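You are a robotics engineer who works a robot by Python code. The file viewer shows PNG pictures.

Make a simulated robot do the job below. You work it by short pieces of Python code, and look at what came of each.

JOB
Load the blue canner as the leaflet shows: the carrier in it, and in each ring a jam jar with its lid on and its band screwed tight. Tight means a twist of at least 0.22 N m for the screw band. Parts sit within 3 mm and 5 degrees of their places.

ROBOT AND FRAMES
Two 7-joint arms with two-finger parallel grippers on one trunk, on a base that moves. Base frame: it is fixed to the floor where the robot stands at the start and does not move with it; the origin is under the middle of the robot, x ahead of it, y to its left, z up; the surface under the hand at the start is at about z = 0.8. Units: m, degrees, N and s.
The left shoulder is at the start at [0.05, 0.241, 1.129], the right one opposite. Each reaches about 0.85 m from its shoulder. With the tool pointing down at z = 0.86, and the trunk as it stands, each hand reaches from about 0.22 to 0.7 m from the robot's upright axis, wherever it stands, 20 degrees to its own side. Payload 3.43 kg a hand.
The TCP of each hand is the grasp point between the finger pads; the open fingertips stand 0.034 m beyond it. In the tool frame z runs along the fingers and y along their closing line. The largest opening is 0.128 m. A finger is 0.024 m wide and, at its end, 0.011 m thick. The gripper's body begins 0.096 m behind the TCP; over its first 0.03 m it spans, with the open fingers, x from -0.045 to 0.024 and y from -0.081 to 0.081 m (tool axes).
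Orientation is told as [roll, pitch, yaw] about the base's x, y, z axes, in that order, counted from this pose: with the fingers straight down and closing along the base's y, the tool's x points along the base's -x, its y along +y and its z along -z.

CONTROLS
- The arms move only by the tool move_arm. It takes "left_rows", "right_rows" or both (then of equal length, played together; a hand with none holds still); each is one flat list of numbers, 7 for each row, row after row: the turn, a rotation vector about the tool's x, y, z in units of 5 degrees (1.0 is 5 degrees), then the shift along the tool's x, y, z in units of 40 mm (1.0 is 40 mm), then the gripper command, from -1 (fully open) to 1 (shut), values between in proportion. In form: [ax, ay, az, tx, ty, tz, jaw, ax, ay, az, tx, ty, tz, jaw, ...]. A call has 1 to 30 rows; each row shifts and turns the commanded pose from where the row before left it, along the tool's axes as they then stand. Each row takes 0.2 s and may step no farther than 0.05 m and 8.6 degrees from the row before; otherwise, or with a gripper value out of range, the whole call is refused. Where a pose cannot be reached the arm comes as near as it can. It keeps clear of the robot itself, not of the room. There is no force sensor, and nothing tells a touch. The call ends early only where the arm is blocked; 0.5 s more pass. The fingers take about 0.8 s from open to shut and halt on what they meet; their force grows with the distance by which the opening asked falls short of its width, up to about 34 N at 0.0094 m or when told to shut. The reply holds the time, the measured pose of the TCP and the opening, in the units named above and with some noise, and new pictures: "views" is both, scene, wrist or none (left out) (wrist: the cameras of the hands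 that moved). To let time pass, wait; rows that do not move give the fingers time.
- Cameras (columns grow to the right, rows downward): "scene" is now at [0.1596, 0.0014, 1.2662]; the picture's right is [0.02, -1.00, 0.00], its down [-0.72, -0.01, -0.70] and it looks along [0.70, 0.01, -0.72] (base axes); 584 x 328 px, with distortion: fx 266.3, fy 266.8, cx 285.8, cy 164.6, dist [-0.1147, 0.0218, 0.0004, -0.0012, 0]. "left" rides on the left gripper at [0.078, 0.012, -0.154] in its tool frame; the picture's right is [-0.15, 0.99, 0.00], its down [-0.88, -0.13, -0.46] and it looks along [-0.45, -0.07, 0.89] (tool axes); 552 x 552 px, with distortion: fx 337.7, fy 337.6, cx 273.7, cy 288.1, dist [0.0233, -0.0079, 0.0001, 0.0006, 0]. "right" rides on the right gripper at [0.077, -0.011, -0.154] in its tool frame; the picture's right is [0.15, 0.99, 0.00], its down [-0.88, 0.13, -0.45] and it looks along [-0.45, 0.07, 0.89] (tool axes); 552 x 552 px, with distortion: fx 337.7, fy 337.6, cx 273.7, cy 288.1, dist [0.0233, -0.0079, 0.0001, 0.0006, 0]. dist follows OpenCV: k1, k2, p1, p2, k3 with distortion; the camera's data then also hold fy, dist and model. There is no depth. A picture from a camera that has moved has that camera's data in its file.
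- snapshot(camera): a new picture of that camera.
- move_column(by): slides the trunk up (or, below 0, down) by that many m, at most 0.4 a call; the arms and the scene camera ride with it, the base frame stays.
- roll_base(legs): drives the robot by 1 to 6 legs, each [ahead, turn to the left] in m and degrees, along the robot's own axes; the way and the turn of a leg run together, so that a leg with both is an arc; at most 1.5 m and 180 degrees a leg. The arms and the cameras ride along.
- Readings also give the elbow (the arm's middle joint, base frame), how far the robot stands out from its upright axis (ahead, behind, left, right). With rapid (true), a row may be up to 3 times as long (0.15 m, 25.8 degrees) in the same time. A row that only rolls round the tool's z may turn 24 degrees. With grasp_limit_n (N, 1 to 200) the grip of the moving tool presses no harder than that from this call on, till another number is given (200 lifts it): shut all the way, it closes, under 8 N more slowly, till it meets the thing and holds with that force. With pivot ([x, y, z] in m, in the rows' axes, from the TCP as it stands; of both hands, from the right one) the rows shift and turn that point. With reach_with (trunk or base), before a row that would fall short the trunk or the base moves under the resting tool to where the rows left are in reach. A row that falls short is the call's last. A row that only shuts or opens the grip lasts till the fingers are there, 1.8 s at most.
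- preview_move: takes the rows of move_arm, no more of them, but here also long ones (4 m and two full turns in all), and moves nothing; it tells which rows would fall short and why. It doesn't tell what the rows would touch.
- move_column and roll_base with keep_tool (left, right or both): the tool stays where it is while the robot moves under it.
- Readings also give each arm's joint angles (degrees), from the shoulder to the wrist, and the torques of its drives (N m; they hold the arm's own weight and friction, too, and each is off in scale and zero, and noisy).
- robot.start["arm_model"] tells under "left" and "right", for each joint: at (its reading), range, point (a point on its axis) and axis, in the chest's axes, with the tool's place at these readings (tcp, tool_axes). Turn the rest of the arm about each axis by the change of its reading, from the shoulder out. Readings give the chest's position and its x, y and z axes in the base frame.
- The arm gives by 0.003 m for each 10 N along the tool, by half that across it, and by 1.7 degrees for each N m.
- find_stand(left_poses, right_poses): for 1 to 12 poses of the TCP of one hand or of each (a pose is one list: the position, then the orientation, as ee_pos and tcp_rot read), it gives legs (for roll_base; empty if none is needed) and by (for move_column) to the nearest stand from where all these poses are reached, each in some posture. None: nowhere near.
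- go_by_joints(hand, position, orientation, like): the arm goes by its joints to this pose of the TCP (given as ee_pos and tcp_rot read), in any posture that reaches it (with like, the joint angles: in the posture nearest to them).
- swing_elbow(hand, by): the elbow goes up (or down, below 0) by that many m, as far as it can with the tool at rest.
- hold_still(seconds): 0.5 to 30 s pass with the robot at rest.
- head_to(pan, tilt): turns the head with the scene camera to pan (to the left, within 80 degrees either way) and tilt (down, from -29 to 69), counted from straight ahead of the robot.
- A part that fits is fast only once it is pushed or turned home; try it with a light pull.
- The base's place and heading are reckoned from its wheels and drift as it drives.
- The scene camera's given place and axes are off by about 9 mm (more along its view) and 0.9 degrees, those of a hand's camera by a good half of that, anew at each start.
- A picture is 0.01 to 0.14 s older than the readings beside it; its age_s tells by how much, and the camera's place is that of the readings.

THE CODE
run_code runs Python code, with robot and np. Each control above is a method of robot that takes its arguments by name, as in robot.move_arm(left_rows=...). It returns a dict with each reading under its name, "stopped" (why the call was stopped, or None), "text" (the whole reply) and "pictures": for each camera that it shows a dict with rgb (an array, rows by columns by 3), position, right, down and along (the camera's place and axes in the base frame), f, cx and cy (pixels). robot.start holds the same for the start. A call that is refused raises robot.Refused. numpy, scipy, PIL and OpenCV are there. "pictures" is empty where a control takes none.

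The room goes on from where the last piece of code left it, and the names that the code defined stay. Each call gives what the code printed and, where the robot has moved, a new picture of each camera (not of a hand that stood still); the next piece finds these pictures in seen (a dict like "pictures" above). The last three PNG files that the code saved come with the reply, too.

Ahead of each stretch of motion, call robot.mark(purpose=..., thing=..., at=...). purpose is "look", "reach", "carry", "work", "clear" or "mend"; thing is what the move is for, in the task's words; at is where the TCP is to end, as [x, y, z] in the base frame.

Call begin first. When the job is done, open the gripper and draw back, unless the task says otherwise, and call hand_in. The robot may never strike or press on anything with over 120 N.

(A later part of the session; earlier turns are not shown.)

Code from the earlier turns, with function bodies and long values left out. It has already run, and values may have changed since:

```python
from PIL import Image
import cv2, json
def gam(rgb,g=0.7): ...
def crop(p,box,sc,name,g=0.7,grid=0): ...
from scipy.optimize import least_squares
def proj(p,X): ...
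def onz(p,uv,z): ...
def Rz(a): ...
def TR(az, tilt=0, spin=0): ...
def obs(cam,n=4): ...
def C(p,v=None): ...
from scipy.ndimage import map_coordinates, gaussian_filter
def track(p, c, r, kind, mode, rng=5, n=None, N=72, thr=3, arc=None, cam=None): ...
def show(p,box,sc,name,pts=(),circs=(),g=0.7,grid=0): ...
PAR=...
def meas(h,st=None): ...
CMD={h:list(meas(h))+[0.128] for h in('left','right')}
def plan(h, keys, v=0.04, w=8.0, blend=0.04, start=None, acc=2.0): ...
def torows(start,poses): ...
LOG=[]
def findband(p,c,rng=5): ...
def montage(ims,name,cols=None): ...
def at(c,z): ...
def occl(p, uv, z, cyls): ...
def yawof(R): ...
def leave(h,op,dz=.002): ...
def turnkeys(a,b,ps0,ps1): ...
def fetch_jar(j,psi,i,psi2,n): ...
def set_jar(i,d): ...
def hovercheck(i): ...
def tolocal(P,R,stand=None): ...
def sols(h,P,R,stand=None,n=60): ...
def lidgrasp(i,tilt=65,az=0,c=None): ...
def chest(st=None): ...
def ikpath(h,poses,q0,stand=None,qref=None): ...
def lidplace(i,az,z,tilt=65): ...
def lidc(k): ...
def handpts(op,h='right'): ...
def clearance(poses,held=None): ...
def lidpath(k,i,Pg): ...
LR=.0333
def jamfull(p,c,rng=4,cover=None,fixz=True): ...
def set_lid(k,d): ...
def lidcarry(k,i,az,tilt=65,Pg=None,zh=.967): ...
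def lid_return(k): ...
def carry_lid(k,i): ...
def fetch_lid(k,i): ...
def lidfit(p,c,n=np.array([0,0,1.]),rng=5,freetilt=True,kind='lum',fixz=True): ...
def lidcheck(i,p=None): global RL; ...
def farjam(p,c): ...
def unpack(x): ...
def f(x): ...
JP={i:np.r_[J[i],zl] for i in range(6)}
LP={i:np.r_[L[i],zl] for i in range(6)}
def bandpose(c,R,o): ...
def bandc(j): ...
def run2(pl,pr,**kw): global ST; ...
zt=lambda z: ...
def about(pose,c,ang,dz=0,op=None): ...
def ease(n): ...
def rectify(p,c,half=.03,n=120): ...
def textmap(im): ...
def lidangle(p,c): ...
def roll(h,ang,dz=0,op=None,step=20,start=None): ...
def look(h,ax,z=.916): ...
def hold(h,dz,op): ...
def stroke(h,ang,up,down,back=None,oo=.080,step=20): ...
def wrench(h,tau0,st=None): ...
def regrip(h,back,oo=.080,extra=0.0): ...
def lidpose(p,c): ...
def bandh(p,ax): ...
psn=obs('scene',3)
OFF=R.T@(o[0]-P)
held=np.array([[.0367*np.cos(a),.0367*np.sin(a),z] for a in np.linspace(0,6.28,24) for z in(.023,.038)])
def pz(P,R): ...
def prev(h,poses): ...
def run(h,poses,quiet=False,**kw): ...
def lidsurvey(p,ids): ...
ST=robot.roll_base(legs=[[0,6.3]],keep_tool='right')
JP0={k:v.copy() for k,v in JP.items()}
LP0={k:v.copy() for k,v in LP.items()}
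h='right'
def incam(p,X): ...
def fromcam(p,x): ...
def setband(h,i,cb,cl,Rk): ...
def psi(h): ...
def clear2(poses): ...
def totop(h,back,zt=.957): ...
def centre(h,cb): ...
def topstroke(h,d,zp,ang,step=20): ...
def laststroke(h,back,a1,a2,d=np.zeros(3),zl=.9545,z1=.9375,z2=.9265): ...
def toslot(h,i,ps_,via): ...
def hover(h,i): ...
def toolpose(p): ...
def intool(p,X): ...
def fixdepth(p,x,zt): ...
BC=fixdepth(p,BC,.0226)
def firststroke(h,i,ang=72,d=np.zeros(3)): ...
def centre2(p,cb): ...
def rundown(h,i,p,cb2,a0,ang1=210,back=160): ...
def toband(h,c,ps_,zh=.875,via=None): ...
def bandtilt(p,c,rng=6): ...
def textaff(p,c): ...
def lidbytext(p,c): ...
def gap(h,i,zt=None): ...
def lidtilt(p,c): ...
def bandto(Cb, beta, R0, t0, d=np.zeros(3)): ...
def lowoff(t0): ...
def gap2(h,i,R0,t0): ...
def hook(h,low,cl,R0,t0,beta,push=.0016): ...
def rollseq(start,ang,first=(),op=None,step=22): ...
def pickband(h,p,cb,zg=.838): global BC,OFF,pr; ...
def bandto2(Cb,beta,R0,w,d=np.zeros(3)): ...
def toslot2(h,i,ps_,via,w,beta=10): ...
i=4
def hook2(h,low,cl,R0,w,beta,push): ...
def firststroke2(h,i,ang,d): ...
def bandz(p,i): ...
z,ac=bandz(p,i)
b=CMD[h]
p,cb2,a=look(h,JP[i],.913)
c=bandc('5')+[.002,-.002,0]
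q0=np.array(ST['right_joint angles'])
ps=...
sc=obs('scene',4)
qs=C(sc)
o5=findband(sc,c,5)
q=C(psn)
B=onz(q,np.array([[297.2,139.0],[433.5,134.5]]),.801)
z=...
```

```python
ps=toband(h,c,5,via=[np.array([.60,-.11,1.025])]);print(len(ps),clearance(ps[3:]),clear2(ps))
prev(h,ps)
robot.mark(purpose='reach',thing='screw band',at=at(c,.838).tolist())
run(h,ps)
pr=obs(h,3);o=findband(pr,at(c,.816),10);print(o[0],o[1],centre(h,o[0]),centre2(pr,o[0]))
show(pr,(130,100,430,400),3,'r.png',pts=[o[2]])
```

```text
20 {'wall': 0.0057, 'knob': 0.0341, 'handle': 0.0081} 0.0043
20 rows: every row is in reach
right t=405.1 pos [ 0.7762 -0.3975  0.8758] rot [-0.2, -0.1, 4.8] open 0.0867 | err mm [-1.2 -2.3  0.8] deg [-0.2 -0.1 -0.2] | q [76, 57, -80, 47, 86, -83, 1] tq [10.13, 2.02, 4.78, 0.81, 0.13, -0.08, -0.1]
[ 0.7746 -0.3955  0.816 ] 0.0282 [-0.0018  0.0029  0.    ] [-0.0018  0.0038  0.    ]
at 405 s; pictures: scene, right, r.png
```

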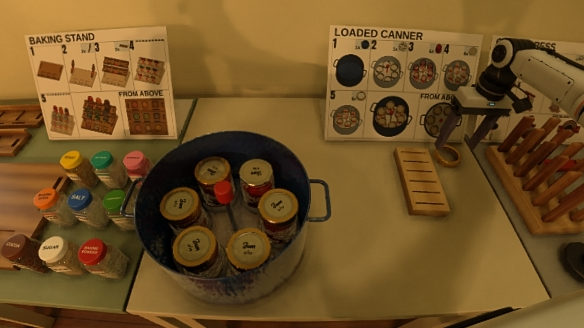

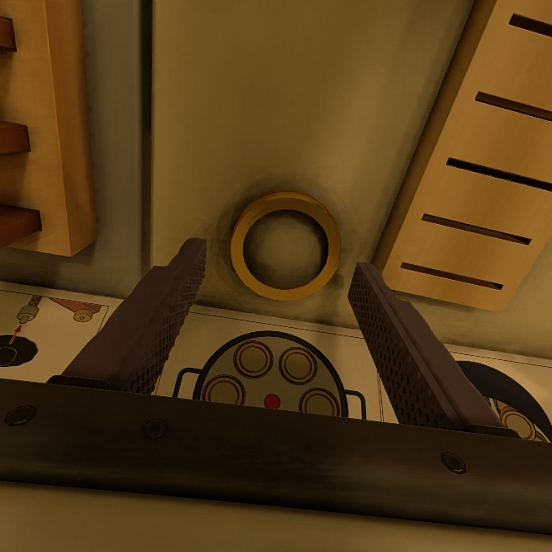

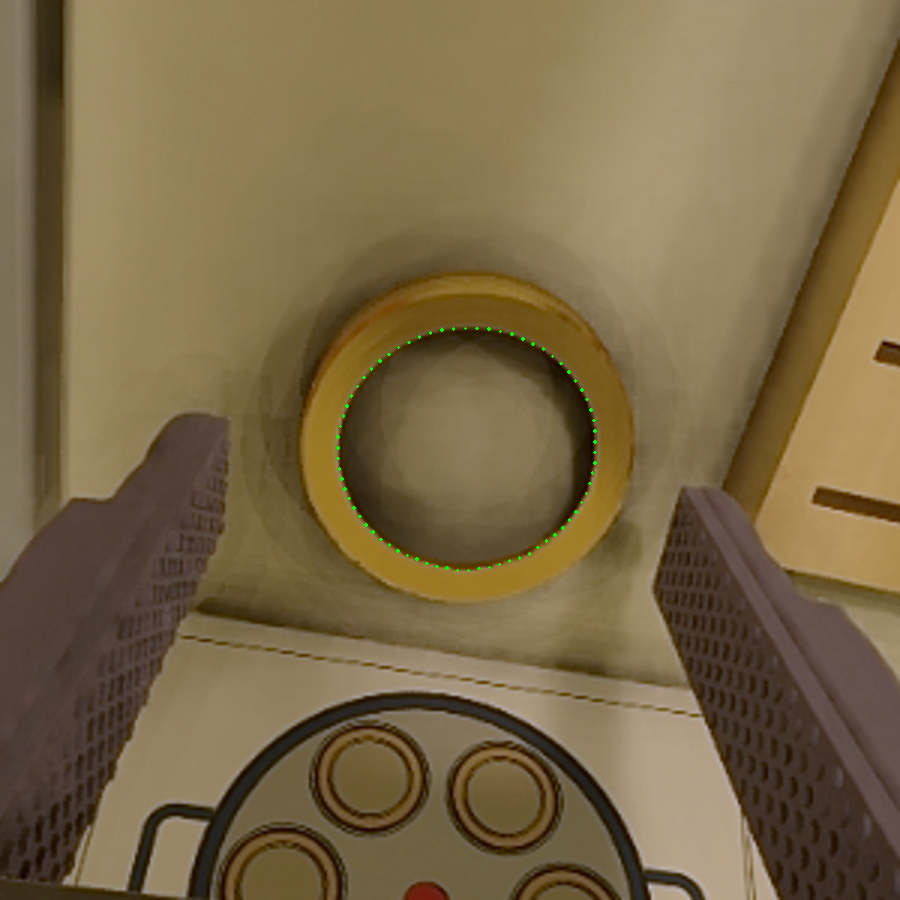

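```python
E=onz(C(pr),np.array([[130+755/3,100+545/3],[130+898/3,100+180/3]]),.826);print('rack edge',E.round(3),'finger outer y',o[0][1]+.043+.0116+.001)
assert E[:,1].min()-(o[0][1]+.0556)>.005
pickband(h,pr,o[0],.838)
i=5;R0=TR(7);w=LP0[i]-JP0[i];w/=np.linalg.norm(w);print(w)
ps=toslot2(h,i,7,[np.array([.72,-.28,.975]),np.array([.635,-.08,1.04])],w)
cc=clearance(ps,held);print(len(ps),cc,clear2([[x[0],x[1],.072] for x in ps]));assert min(cc.values())>.01;prev(h,ps)
robot.mark(purpose='carry',thing='screw band',at=at(JP[i],.94).tolist())
run(h,ps);p,low,cl=gap2(h,i,R0,0);print('vs map',((cl-LP[i])*1000).round(1))
for j in(4,0): o2=findband(p,at(JP[j],.913),8);print('band',j,o2[0] if o2 else None,o2[1] if o2 else None)
show(p,(190,150,380,350),5,'r.png',circs=[(cl,LR)])
```

```text
rack edge [[ 0.777 -0.33   0.826]
 [ 0.701 -0.333  0.826]] finger outer y -0.339938589654908
right t=406.6 pos [ 0.7739 -0.3933  0.8394] rot [-0.1, -0.1, 4.8] open 0.0707 | err mm [-1.7 -1.9  1.4] deg [-0.1 -0.1 -0.2] | q [72, 56, -80, 45, 86, -79, 1] tq [10.72, 3.49, 4.26, 1.09, 0.05, 0.02, -0.05]
in tool [-0.5 -0.5 23.7] r 0.0283 cam [ 0.0032 -0.0067  0.1912]
[-0.9934  0.1149  0.    ]
20 {'wall': 0.021, 'knob': 0.0345, 'handle': 0.0433} 0.0184
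20 rows: every row is in reach
right t=411.0 pos [0.588  0.1116 0.9644] rot [-2.4, -10.0, 6.7] open 0.0707 | err mm [ 0.6 -0.4 -1.7] deg [ 0.  -0.3 -0.5] | q [88, 14, -87, 90, 78, -94, 86] tq [11.48, -1.63, 6.2, 0.54, -0.07, -0.1, -0.12]
band low [0.5947 0.109  0.9274] lid [0.5979 0.106  0.912 ] -56.0 band-lid x,y [2.79 3.28] text [[1.037, -0.003], [0.008, 1.006]] 0.993
vs map [ 0.4 -4.1 -0. ]
band 4 [0.5214 0.0542 0.913 ] 0.0284
band 0 [0.5956 0.1971 0.913 ] 0.0288
at 411 s; pictures: scene, right, r.png
```

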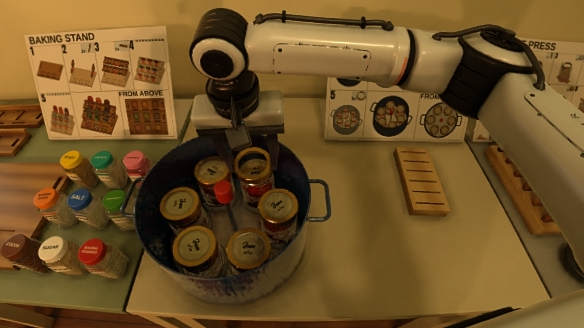

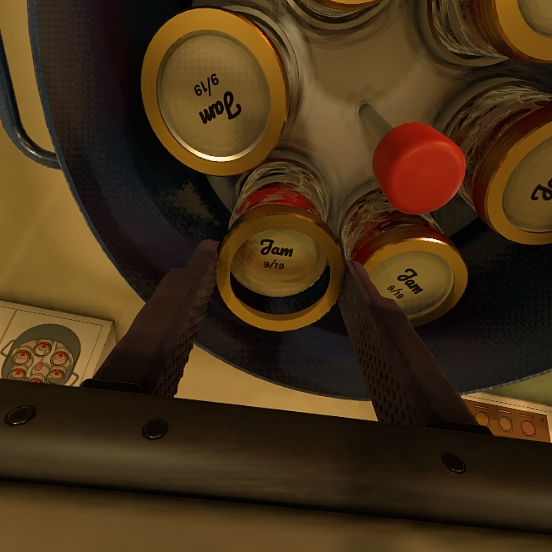

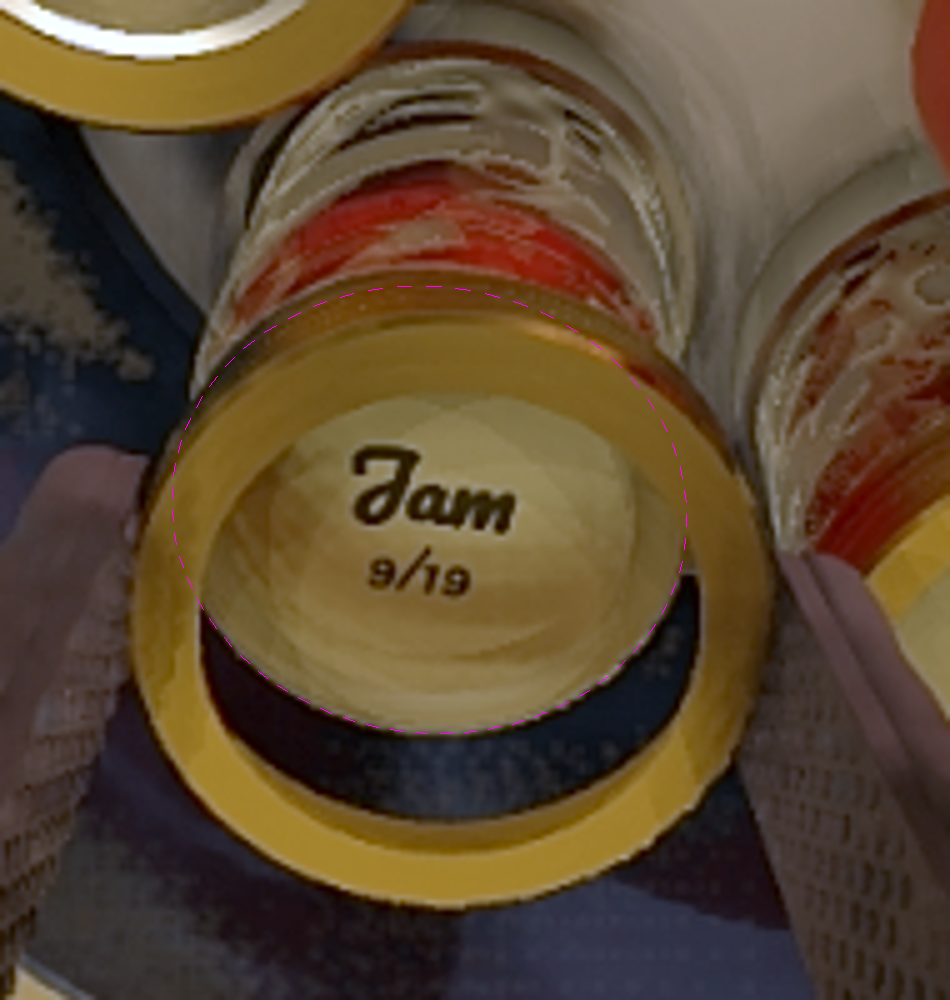

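```python
cl5=cl.copy();ps=hook2(h,low,cl,R0,w,10,.0021)
print(len(ps),clear2([[x[0],x[1],.072] for x in ps]));prev(h,ps);run(h,ps)
p,low,cl=gap2(h,i,R0,0);print('lid moved',((cl-cl5)*1000).round(1),wrench(h,np.array(LOG[-2][2]['right_joint torques'])))
for j in(4,0): o2=findband(p,at(JP[j],.913),8);print('band',j,o2[0] if o2 else None,o2[1] if o2 else None)
v,ui,uo,n=bandtilt(p,fromcam(p,BC));print('tilt',np.degrees(v[3:]),intool(p,v[:3]))
DR=np.array([0,-.002,0]);print([clear2([[at(CMD[h][0]+.0005*w,.938),TR(x),.080]]) for x in (7,-56,-59,-62)])
show(p,(190,150,380,350),5,'r.png')
```

```text
12 0.0069
12 rows: every row is in reach
right t=413.9 pos [0.6    0.107  0.9451] rot [-0.1, -0.6, 6.5] open 0.0707 | err mm [ 0.1 -1.  -0.4] deg [-0.  -0.6 -0.5] | q [85, 14, -84, 81, 84, -94, 76] tq [11.66, -1.59, 6.1, 0.98, 0.15, -0.06, -0.13]
band low [0.6013 0.1067 0.9063] lid [0.6006 0.1068 0.912 ] -57.0 band-lid x,y [-0.78 -0.21] text [[1.003, 0.003], [-0.003, 0.995]] 0.994
lid moved [2.6 0.8 0. ] [-1.88 -0.79  0.1   0.29 -0.26  0.01]
band 4 [0.5221 0.0554 0.913 ] 0.0282
band 0 [0.5952 0.1973 0.913 ] 0.0285
tilt [0.0512 0.6233] [-0.0009 -0.0004  0.0242]
[0.006, 0.0065, 0.0051, 0.0037]
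at 414 s; pictures: scene, right, r.png
```

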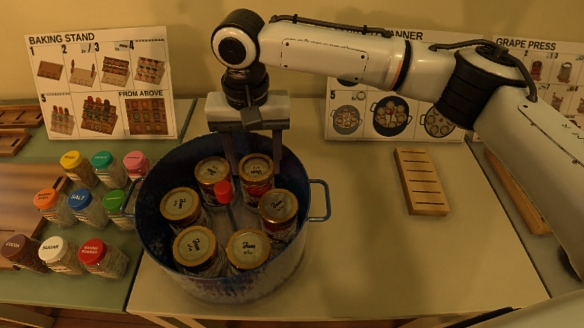

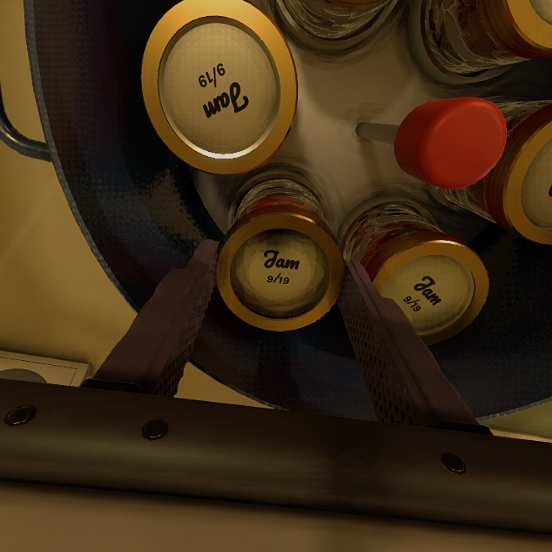

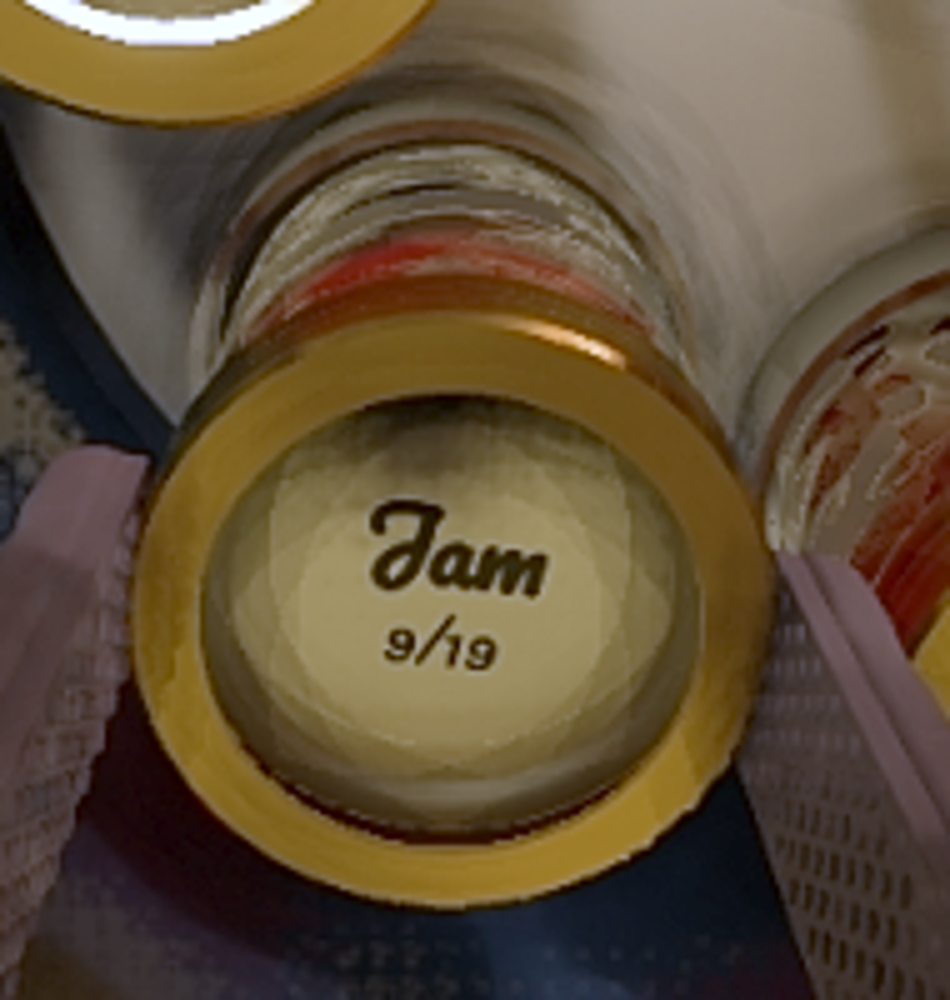

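```python
robot.mark(purpose='work',thing='screw band',at=at(JP[i],.94).tolist())
p,cb2,a=firststroke2(h,i,66,.0005*w);lidtilt(p,cl);print(bandz(p,i))
im1=show(p,(170,150,400,380),3,None)
if meas(h)[0][2]-OFF[2]<.9185 and abs((a+57+180)%360-180)<15:
    ps=totop(h,244);print(len(ps),clear2(ps),clear2([[x[0],x[1],.08] for x in ps[:8]]));assert clear2(ps)>.002;prev(h,ps);run(h,ps)
    p,cb2,a=look(h,JP[i],.917);print(intool(p,cb2),psi(h))
montage([im1,show(p,(170,130,400,360),3,None)],'r.png')
```

```text
wall 0.0051
8 rows: every row is in reach
right t=415.8 pos [0.6017 0.1073 0.9394] rot [0.0, -0.3, -59.2] open 0.0707 | err mm [ 2.3 -0.8  3. ] deg [-0.3 -0.2 -0.2] | q [84, 14, -83, 80, 83, -94, 142] tq [9.84, -2.55, 3.85, 0.99, 0.07, 0.52, -0.02]
   band [0.6009 0.1066 0.917 ] 0.0284 in tool [-0.1 -1.1 22.4] lid angle (-56.5, 0.98) tq7 -0.02
along 4.12 across 1.45 mm, tan 0.47, z by size 0.9175, angle -56.5 top z 0.9156595396073438
A [[1.004, -0.001], [-0.003, 1.01]] cc 0.994 slope toward camera 0.012, toward right 0.009, scale 1.010
(np.float64(0.9171289499655678), np.float64(-0.06080963292259667))
18 0.0051 0.0051
18 rows: every row is in reach
right t=420.5 pos [0.6009 0.1084 0.9576] rot [0.2, 0.2, -175.2] open 0.0570 | err mm [1.5 0.3 0.6] deg [-0.2 -0.2 -0.2] | q [88, 14, -86, 81, 87, -93, -102] tq [12.16, -0.74, 5.78, 0.97, 0.03, 0.02, -0.02]
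   band [0.6018 0.1083 0.917 ] 0.0284 in tool [ 0.7  0.  40.6] lid angle (-57.0, 0.99) tq7 -0.02
[-0.0009 -0.0006  0.0402] -175.0
at 420 s; pictures: scene, right, r.png
```

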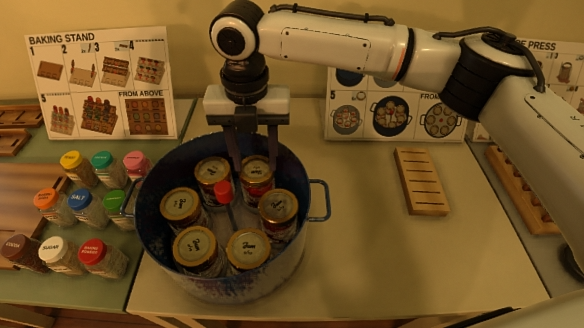

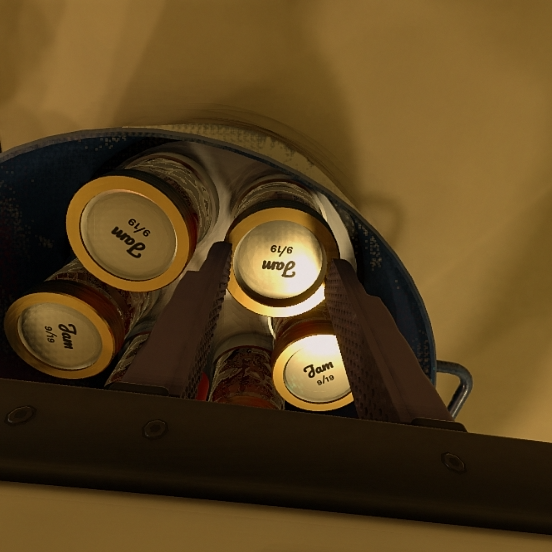

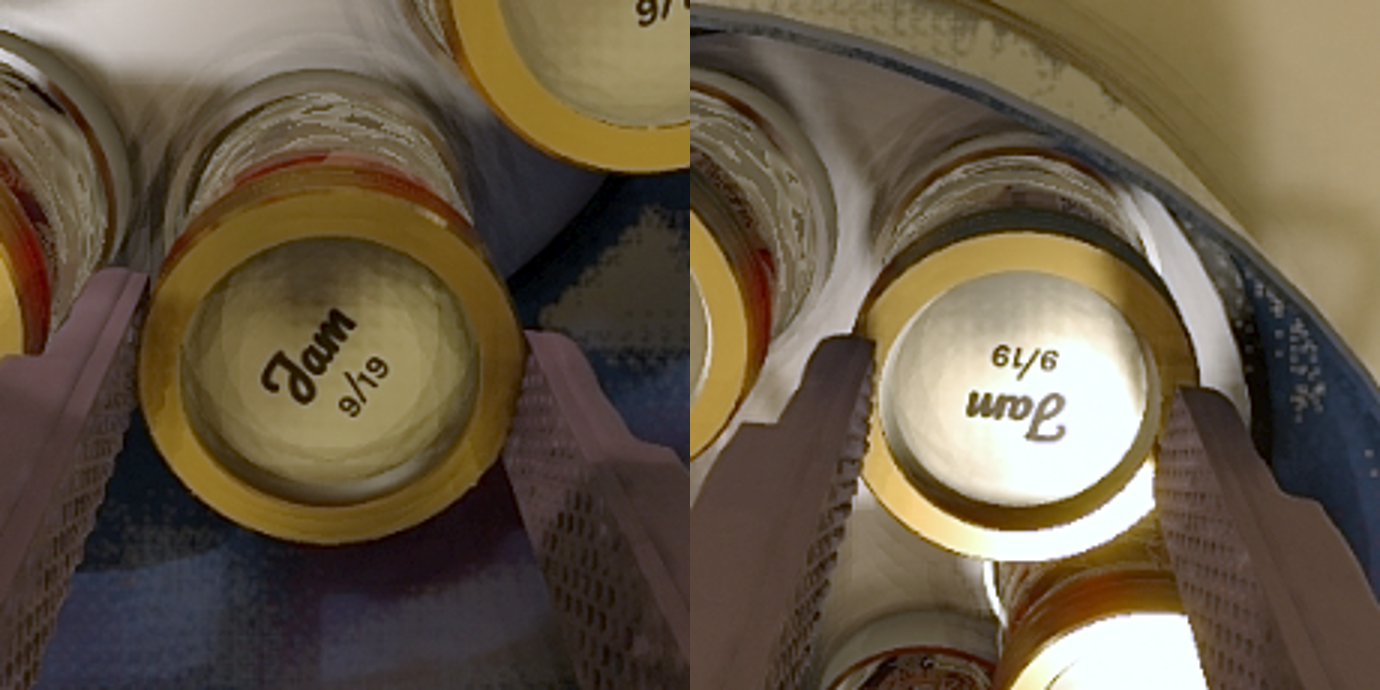

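```python
a0=a;d=centre2(p,cb2)*.8
ps=topstroke(h,d,.941,215);cw=clear2(ps);print('wall',cw);assert cw>.002;prev(h,ps);run(h,ps)
p,cb2,a=look(h,JP[i],.915);im1=show(p,(170,130,400,360),3,None);z,ac=bandz(p,i);print(z,ac,intool(p,cb2))
assert z<.9158 and abs((a-a0+180)%360-180)<6
ps=laststroke(h,160,153,40,d=centre2(p,cb2)*.4,z2=.9248);e=ps[-1];ps+=[[e[0],Rz(-x)@e[1],.057] for x in(6,9)]
cw=clear2(ps);print('wall',cw,len(ps));assert cw>.002 and len(ps)<=30;prev(h,ps);run(h,ps)
p,cb2,a=look(h,JP[i],.913);print(bandz(p,i),'psi',psi(h),'jar turned',(a-a0+180)%360-180,intool(p,cb2))
montage([im1,show(p,(170,130,400,360),3,None)],'r.png')
```

```text
wall 0.0065
16 rows: every row is in reach
right t=424.1 pos [0.6003 0.1074 0.9501] rot [0.0, -0.4, -30.3] open 0.0570 | err mm [ 1.6 -0.7  9.1] deg [-0.2 -0.3 -0.3] | q [84, 14, -82, 81, 83, -96, 113] tq [6.47, -1.83, 2.22, 1.15, 0.38, 0.73, 0.02]
   band [0.6002 0.1084 0.915 ] 0.0282 in tool [ 0.8  0.8 35.1] lid angle (-57.0, 0.99) tq7 0.02
0.9139222785609588 0.0465777085565805 [ 0.0001 -0.0003  0.035 ]
wall 0.0065 30
30 rows: every row is in reach
right t=430.4 pos [0.5994 0.1082 0.9474] rot [0.1, 0.3, -71.4] open 0.0569 | err mm [ 0.7  0.1 22.6] deg [ 0.3 -0.   0.6] | q [81, 13, -78, 80, 80, -98, 153] tq [-0.09, 0.2, -3.42, -0.43, -0.59, 1.68, 0.3]
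   band [0.5988 0.1089 0.913 ] 0.0287 in tool [ 0.7 -0.4 34.4] lid angle (-82.5, 0.97) tq7 0.3
(np.float64(0.9134698124882952), np.float64(-0.030671429708188702)) psi -71.99999999999996 jar turned -25.5 [-0.0011 -0.0007  0.0361]
at 430 s; pictures: scene, right, r.png
```

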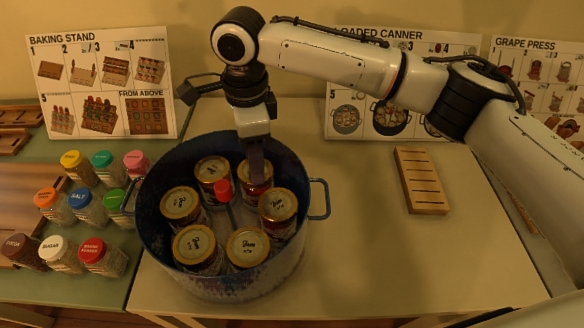

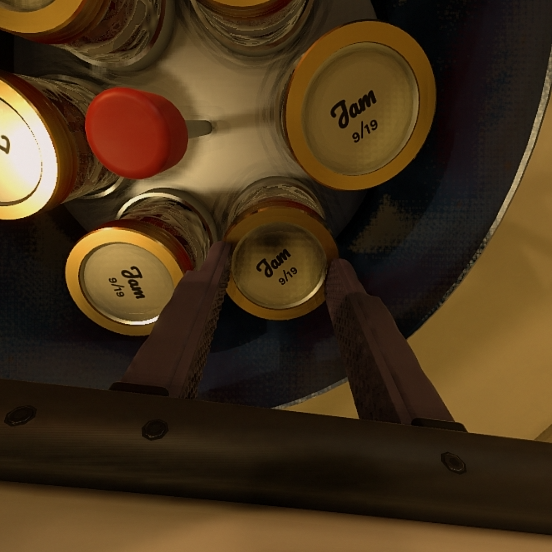

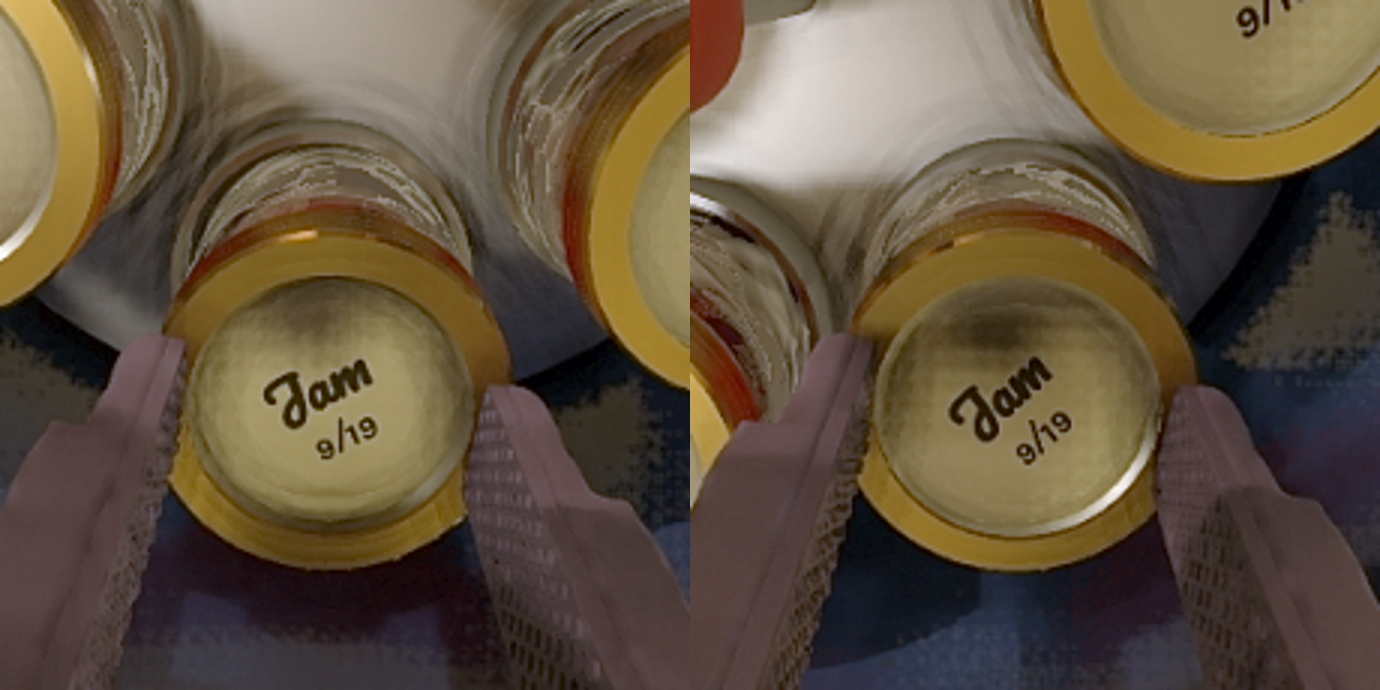

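```python
b=CMD[h];ps=[[at(b[0],z),b[1],.057] for z in(.933,.947)]
ps+=plan(h,[(at(b[0],1.03),TR(-60),.057),(np.array([.525,.07,1.11]),TR(-5),.11)],start=ps[-1],blend=.03)
print(len(ps),clearance(ps[3:]),clear2(ps));prev(h,ps)
robot.mark(purpose='clear',thing='screw band',at=[.45,-.2,1.08])
run(h,ps);pf=obs(h,6);sc=obs('scene',6)
crop(pf,(0,0,552,420),2.2,'r.png')
```

```text
13 {'wall': 0.0122, 'knob': 0.047, 'handle': 0.0777} 0.0103
13 rows: every row is in reach
right t=433.6 pos [0.5247 0.0691 1.1109] rot [0.0, -0.5, -5.4] open 0.1130 | err mm [-0.3 -0.9  0.9] deg [-0.  -0.5 -0.4] | q [107, 20, -82, 96, 107, -102, 100] tq [10.42, -0.88, 5.82, -1.03, -0.01, 0.02, -0.11]
at 434 s; pictures: scene, right, r.png
```

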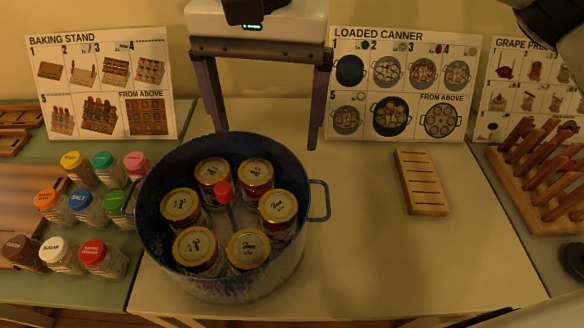

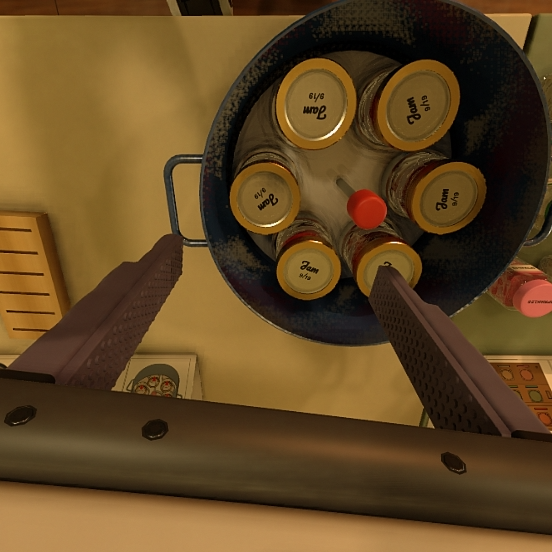

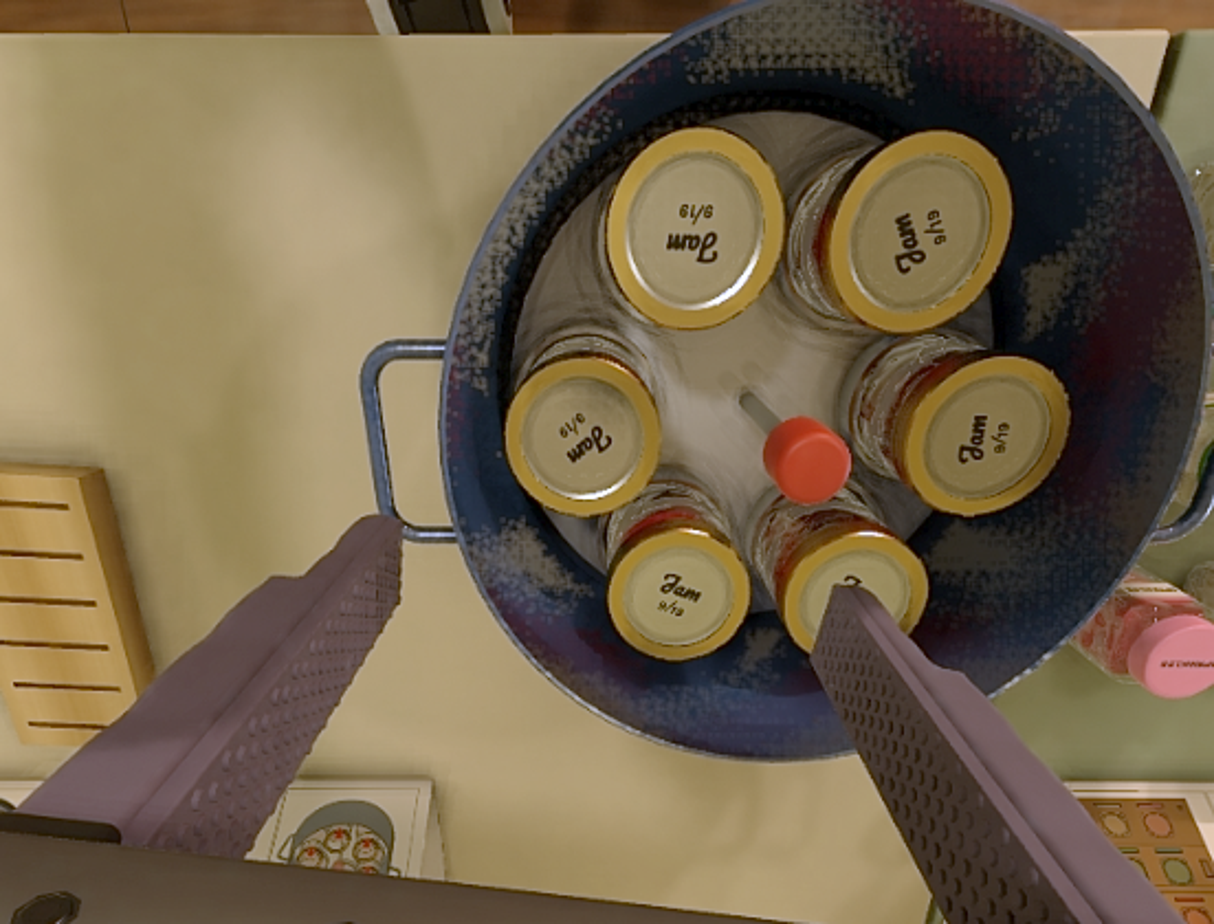

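```python
p=pf;q=C(p)
a_=p['rgb'].astype(float)
rc=np.array([PAR['rimx'],PAR['rimy'],PAR['rimz']])
res={}
for g in(6,3):
    uv=track(p,rc,PAR['rimo'],'lum','out',g,N=240,thr=6)
    X=onz(q,uv,rc[2]);o=least_squares(lambda x:np.linalg.norm(X[:,:2]-x[:2],axis=1)-x[2],[rc[0],rc[1],.149],loss='cauchy',f_scale=.0005,x_scale=1e-3);rc[:2]=o.x[:2]
print('rim',o.x.round(4),len(uv),np.median(abs(o.fun)).round(4));uvr=uv
B=[];U=[]
for j in range(6):
    ob=findband(p,at(JP0[j]+[0,-.002,0],.913),5);B.append(ob[0]);U.append(ob[2]);d=ob[0][:2]-rc[:2]
    print(j,ob[0].round(4),'r',ob[1],len(ob[2]),'radius %.4f angle %.1f'%(np.linalg.norm(d),np.degrees(np.arctan2(d[1],d[0]))%360))
B=np.array(B)
def hexf(x): an=np.radians(x[2]+60*np.arange(6));return (np.c_[x[0]+x[3]*np.cos(an),x[1]+x[3]*np.sin(an)]-B[:,:2]).ravel()
o=least_squares(hexf,[rc[0],rc[1],33,.093],x_scale=[1e-3,1e-3,1,1e-3]);print('hexagon',o.x.round(4),'centre-rim mm',((o.x[:2]-rc[:2])*1000).round(1));print((-o.fun.reshape(6,2)*1000).round(1))
hx=o.x
pc=np.array([hx[0],hx[1],PAR['ppz']]);cyl=[(*b_[:2],.040,.81,.915) for b_ in B]
for g in(4,2):
    up=occl(p,track(p,pc,PAR['pr'],'lum','in',g,thr=5,N=240),PAR['ppz'],cyl);X=onz(q,up,pc[2]);o=least_squares(lambda x:np.linalg.norm(X[:,:2]-x[:2],axis=1)-PAR['pr'],pc[:2],loss='cauchy',f_scale=.0005,x_scale=1e-3);pc[:2]=o.x
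print('plate',pc,len(up),'- rim',((pc-rc)[:2]*1000).round(1))
show(p,(150,0,552,360),3,'r.png',pts=U+[uvr,up],circs=[(at(hx,.969),.015)])
```

```text
rim [0.5134 0.148  0.1482] 165 0.0005
0 [0.596  0.1981 0.913 ] r 0.0285 47 radius 0.0967 angle 31.3
1 [0.5115 0.2407 0.913 ] r 0.0286 72 radius 0.0928 angle 91.1
2 [0.4325 0.1886 0.913 ] r 0.0284 72 radius 0.0906 angle 153.3
3 [0.4364 0.097  0.913 ] r 0.0285 72 radius 0.0924 angle 213.5
4 [0.5227 0.055  0.913 ] r 0.0284 72 radius 0.0934 angle 275.7
5 [0.5998 0.108  0.913 ] r 0.0285 72 radius 0.0952 angle 335.2
hexagon [ 0.5165  0.1479 33.3435  0.0935] centre-rim mm [ 3.1 -0.1]
[[ 1.5 -1.1]
 [ 0.5 -0.5]
 [-0.5 -1.2]
 [-2.   0.4]
 [ 0.7  0.4]
 [-0.2  2. ]]
plate [0.5165 0.1477 0.8123] 83 - rim [ 3.1 -0.2]
at 434 s; pictures: r.png
```

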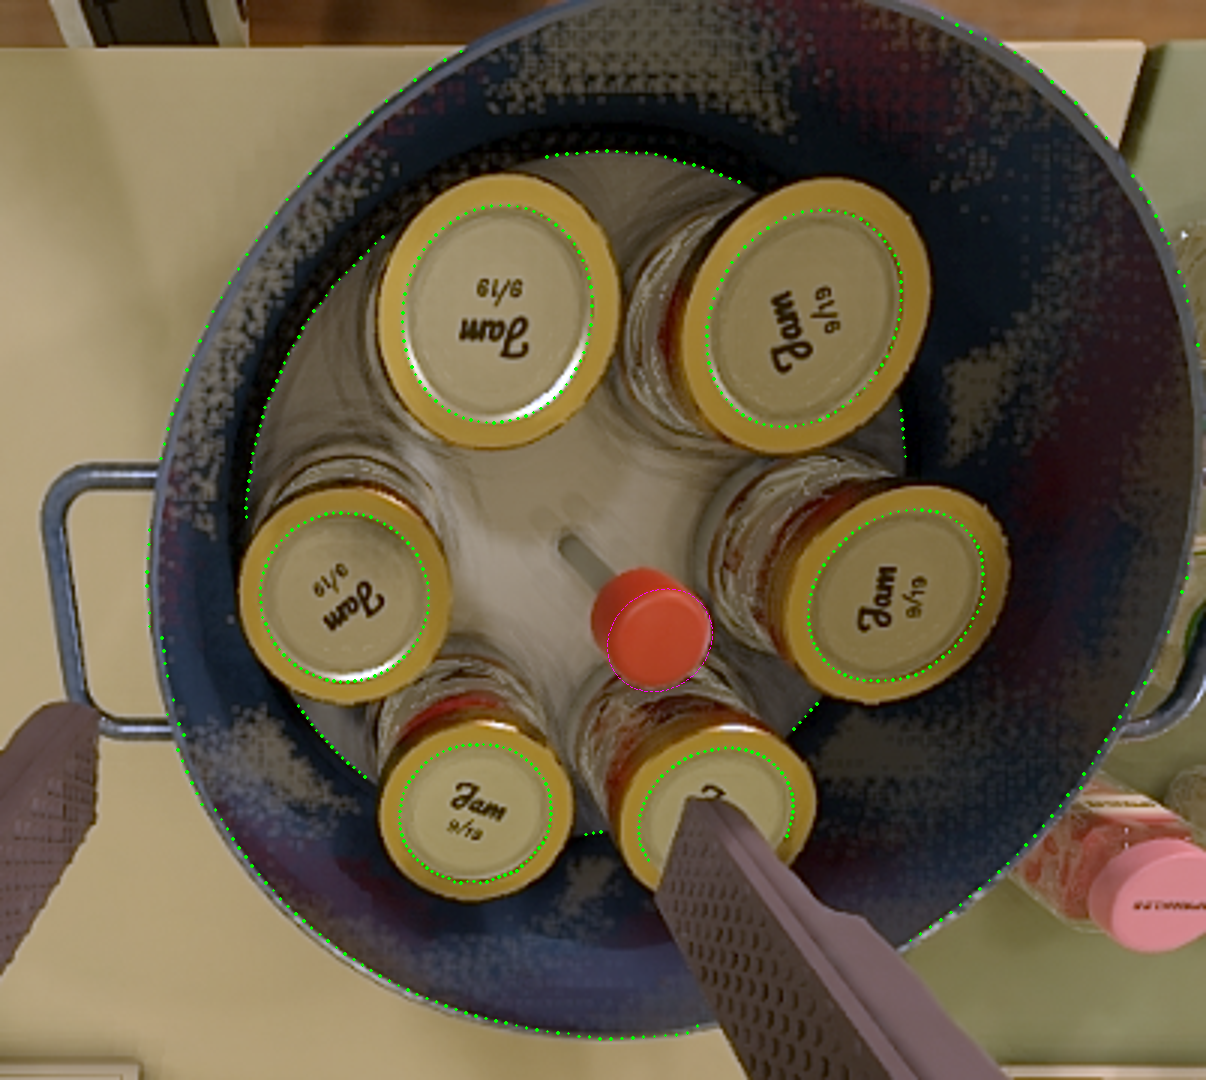

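```python
def polar(p,c,z,r0,r1,na=720,nr=60):
    an=np.radians(np.linspace(0,360,na,endpoint=False));rr=np.linspace(r0,r1,nr);A_,R_=np.meshgrid(an,rr)
    W=np.c_[c[0]+(R_*np.cos(A_)).ravel(),c[1]+(R_*np.sin(A_)).ravel(),np.full(A_.size,z)];U=proj(C(p),W).reshape(nr,na,2).astype(np.float32)
    return cv2.remap(p['rgb'],U[...,0],U[...,1],cv2.INTER_CUBIC)
from PIL import ImageDraw
def polarim(p,c,z,r0,r1,marks,g=.6):
    im=Image.fromarray(gam(polar(p,c,z,r0,r1,1440,240),g));d=ImageDraw.Draw(im)
    for r in marks:
        y=(r-r0)/(r1-r0)*239
        for x in range(0,1440,20): d.line([(x,y),(x+3,y)],fill=(0,255,0))
    for a in range(0,360,30): d.text((a*4+2,2),str(a),fill=(0,255,255))
    return im
hc=hx[:2]
montage([polarim(pf,hc,.9612,.138,.158,[.1467,.1493]),polarim(pf,hc,.969,.005,.025,[.015]),polarim(sc,hc,.9612,.138,.158,[.1467,.1493]),polarim(sc,hc,.969,.005,.025,[.015])],'r.png',cols=1)
crop(pf,(335,175,400,240),14,'k.png')
```

```text
at 434 s; pictures: r.png, k.png
```

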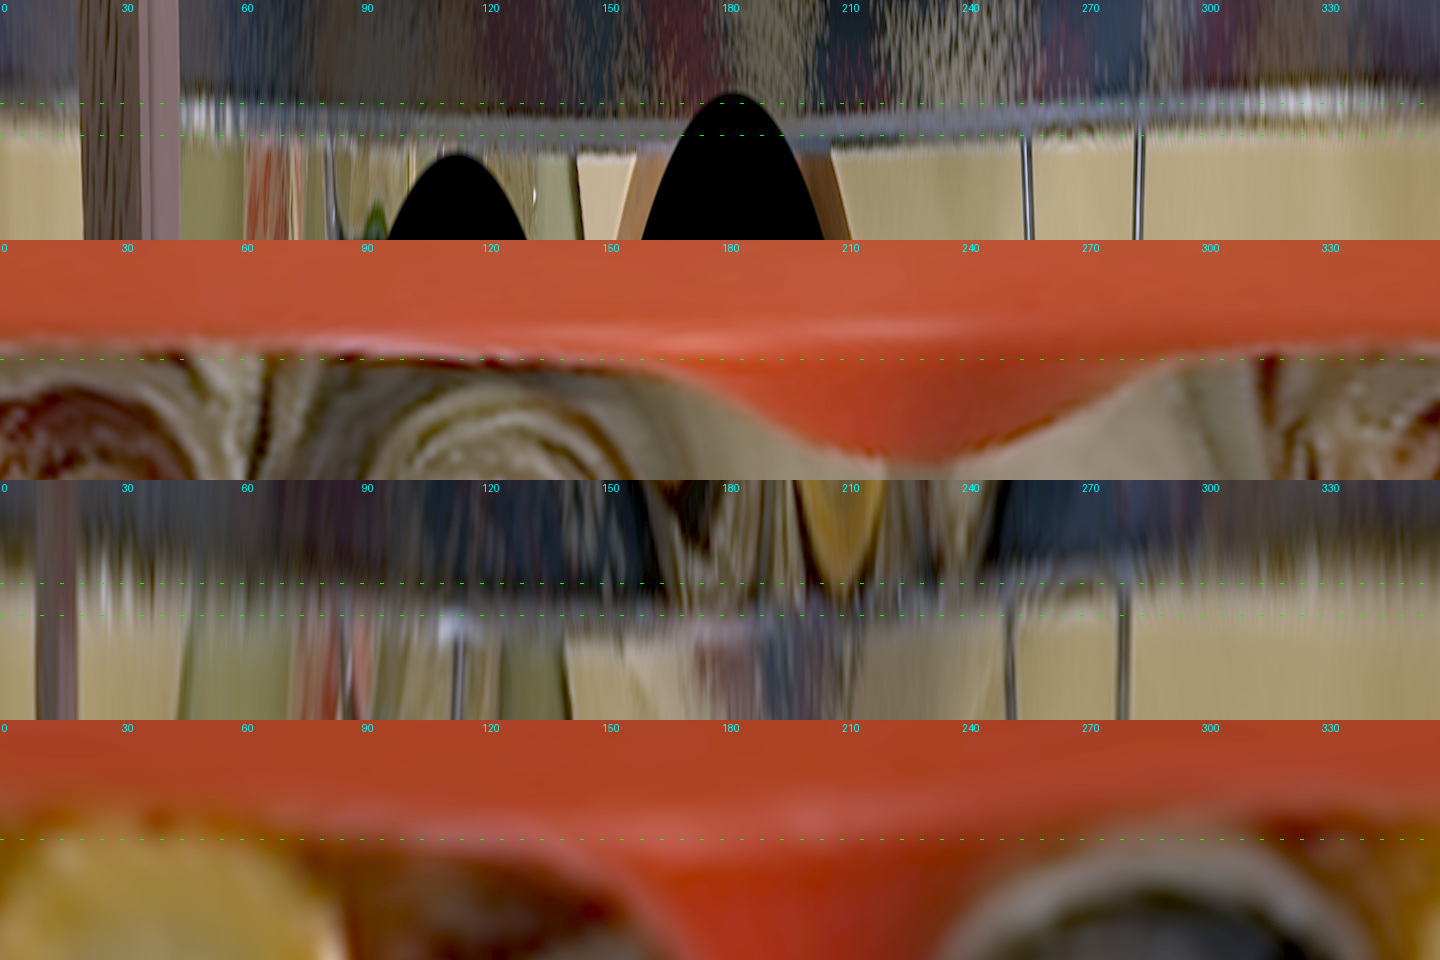

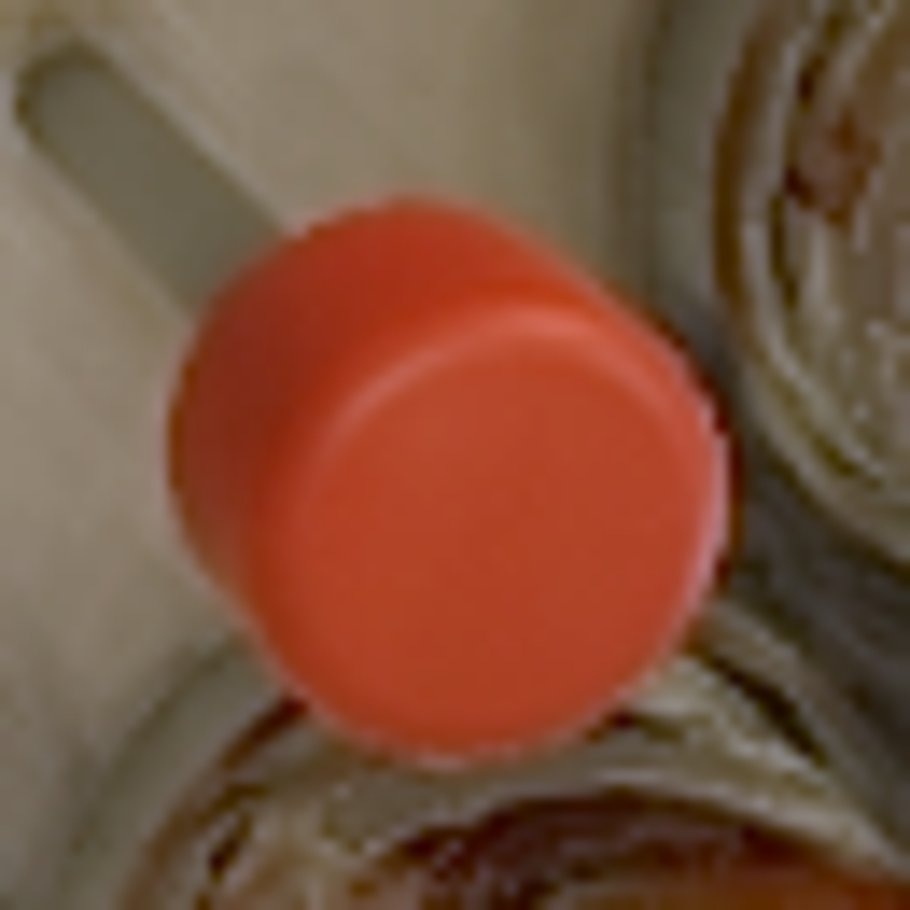

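```python
def topview(p,z,c,half=.2,n=1000):
    g=np.linspace(-half,half,n);Y,X=np.meshgrid(-g,-g);W=np.c_[c[0]+X.ravel(),c[1]+Y.ravel(),np.full(n*n,z)]
    U=proj(C(p),W).reshape(n,n,2).astype(np.float32);return cv2.remap(p['rgb'],U[...,0],U[...,1],cv2.INTER_CUBIC)
pcn=hc+.0012*np.array([np.cos(np.radians(150)),np.sin(np.radians(150))])
def bars(p,z):
    out={}
    im=topview(p,z,pcn).astype(float);f=gaussian_filter(im[...,0]-im[...,2],1.5);s=.4/999
    # legs of the handle on the robot's right: dark blue on the tan table
    for nm,x0 in(('far leg',.033),('near leg',-.037)):
        r0=int(499.5-x0/s);cols=range(int(499.5+.155/s),int(499.5+.163/s));out[nm]=np.mean([(499.5-(r0-40+np.argmin(f[r0-40:r0+40,c_])))*s for c_ in cols])
    rows=np.arange(int(499.5-.02/s),int(499.5+.024/s));c0=int(499.5+.168/s);yy=[-(c0+np.argmin(f[r_,c0:c0+65])-499.5)*s for r_ in rows];k=np.polyfit((499.5-rows)*s,yy,1)
    return {a:round(b,4) for a,b in out.items()},'bar y %.4f slope deg %.2f'%(k[1],np.degrees(np.arctan(k[0])))
for z in(.955,.945,.935): print(z,bars(pf,z),bars(sc,z))
montage([Image.fromarray(gam(topview(x,.945,pcn),.7)) for x in(pf,sc)],'r.png')
```

```text
0.955 ({'far leg': np.float64(0.0409), 'near leg': np.float64(-0.0315)}, 'bar y -0.1763 slope deg 1.86') ({'far leg': np.float64(0.0343), 'near leg': np.float64(-0.0419)}, 'bar y -0.1774 slope deg 3.29')
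0.945 ({'far leg': np.float64(0.0445), 'near leg': np.float64(-0.0315)}, 'bar y -0.1793 slope deg 1.41') ({'far leg': np.float64(0.0418), 'near leg': np.float64(-0.0364)}, 'bar y -0.1793 slope deg 3.30')
0.935 ({'far leg': np.float64(0.048), 'near leg': np.float64(-0.0314)}, 'bar y -0.1822 slope deg 1.08') ({'far leg': np.float64(0.049), 'near leg': np.float64(-0.031)}, 'bar y -0.1810 slope deg 2.08')
at 434 s; pictures: r.png
```

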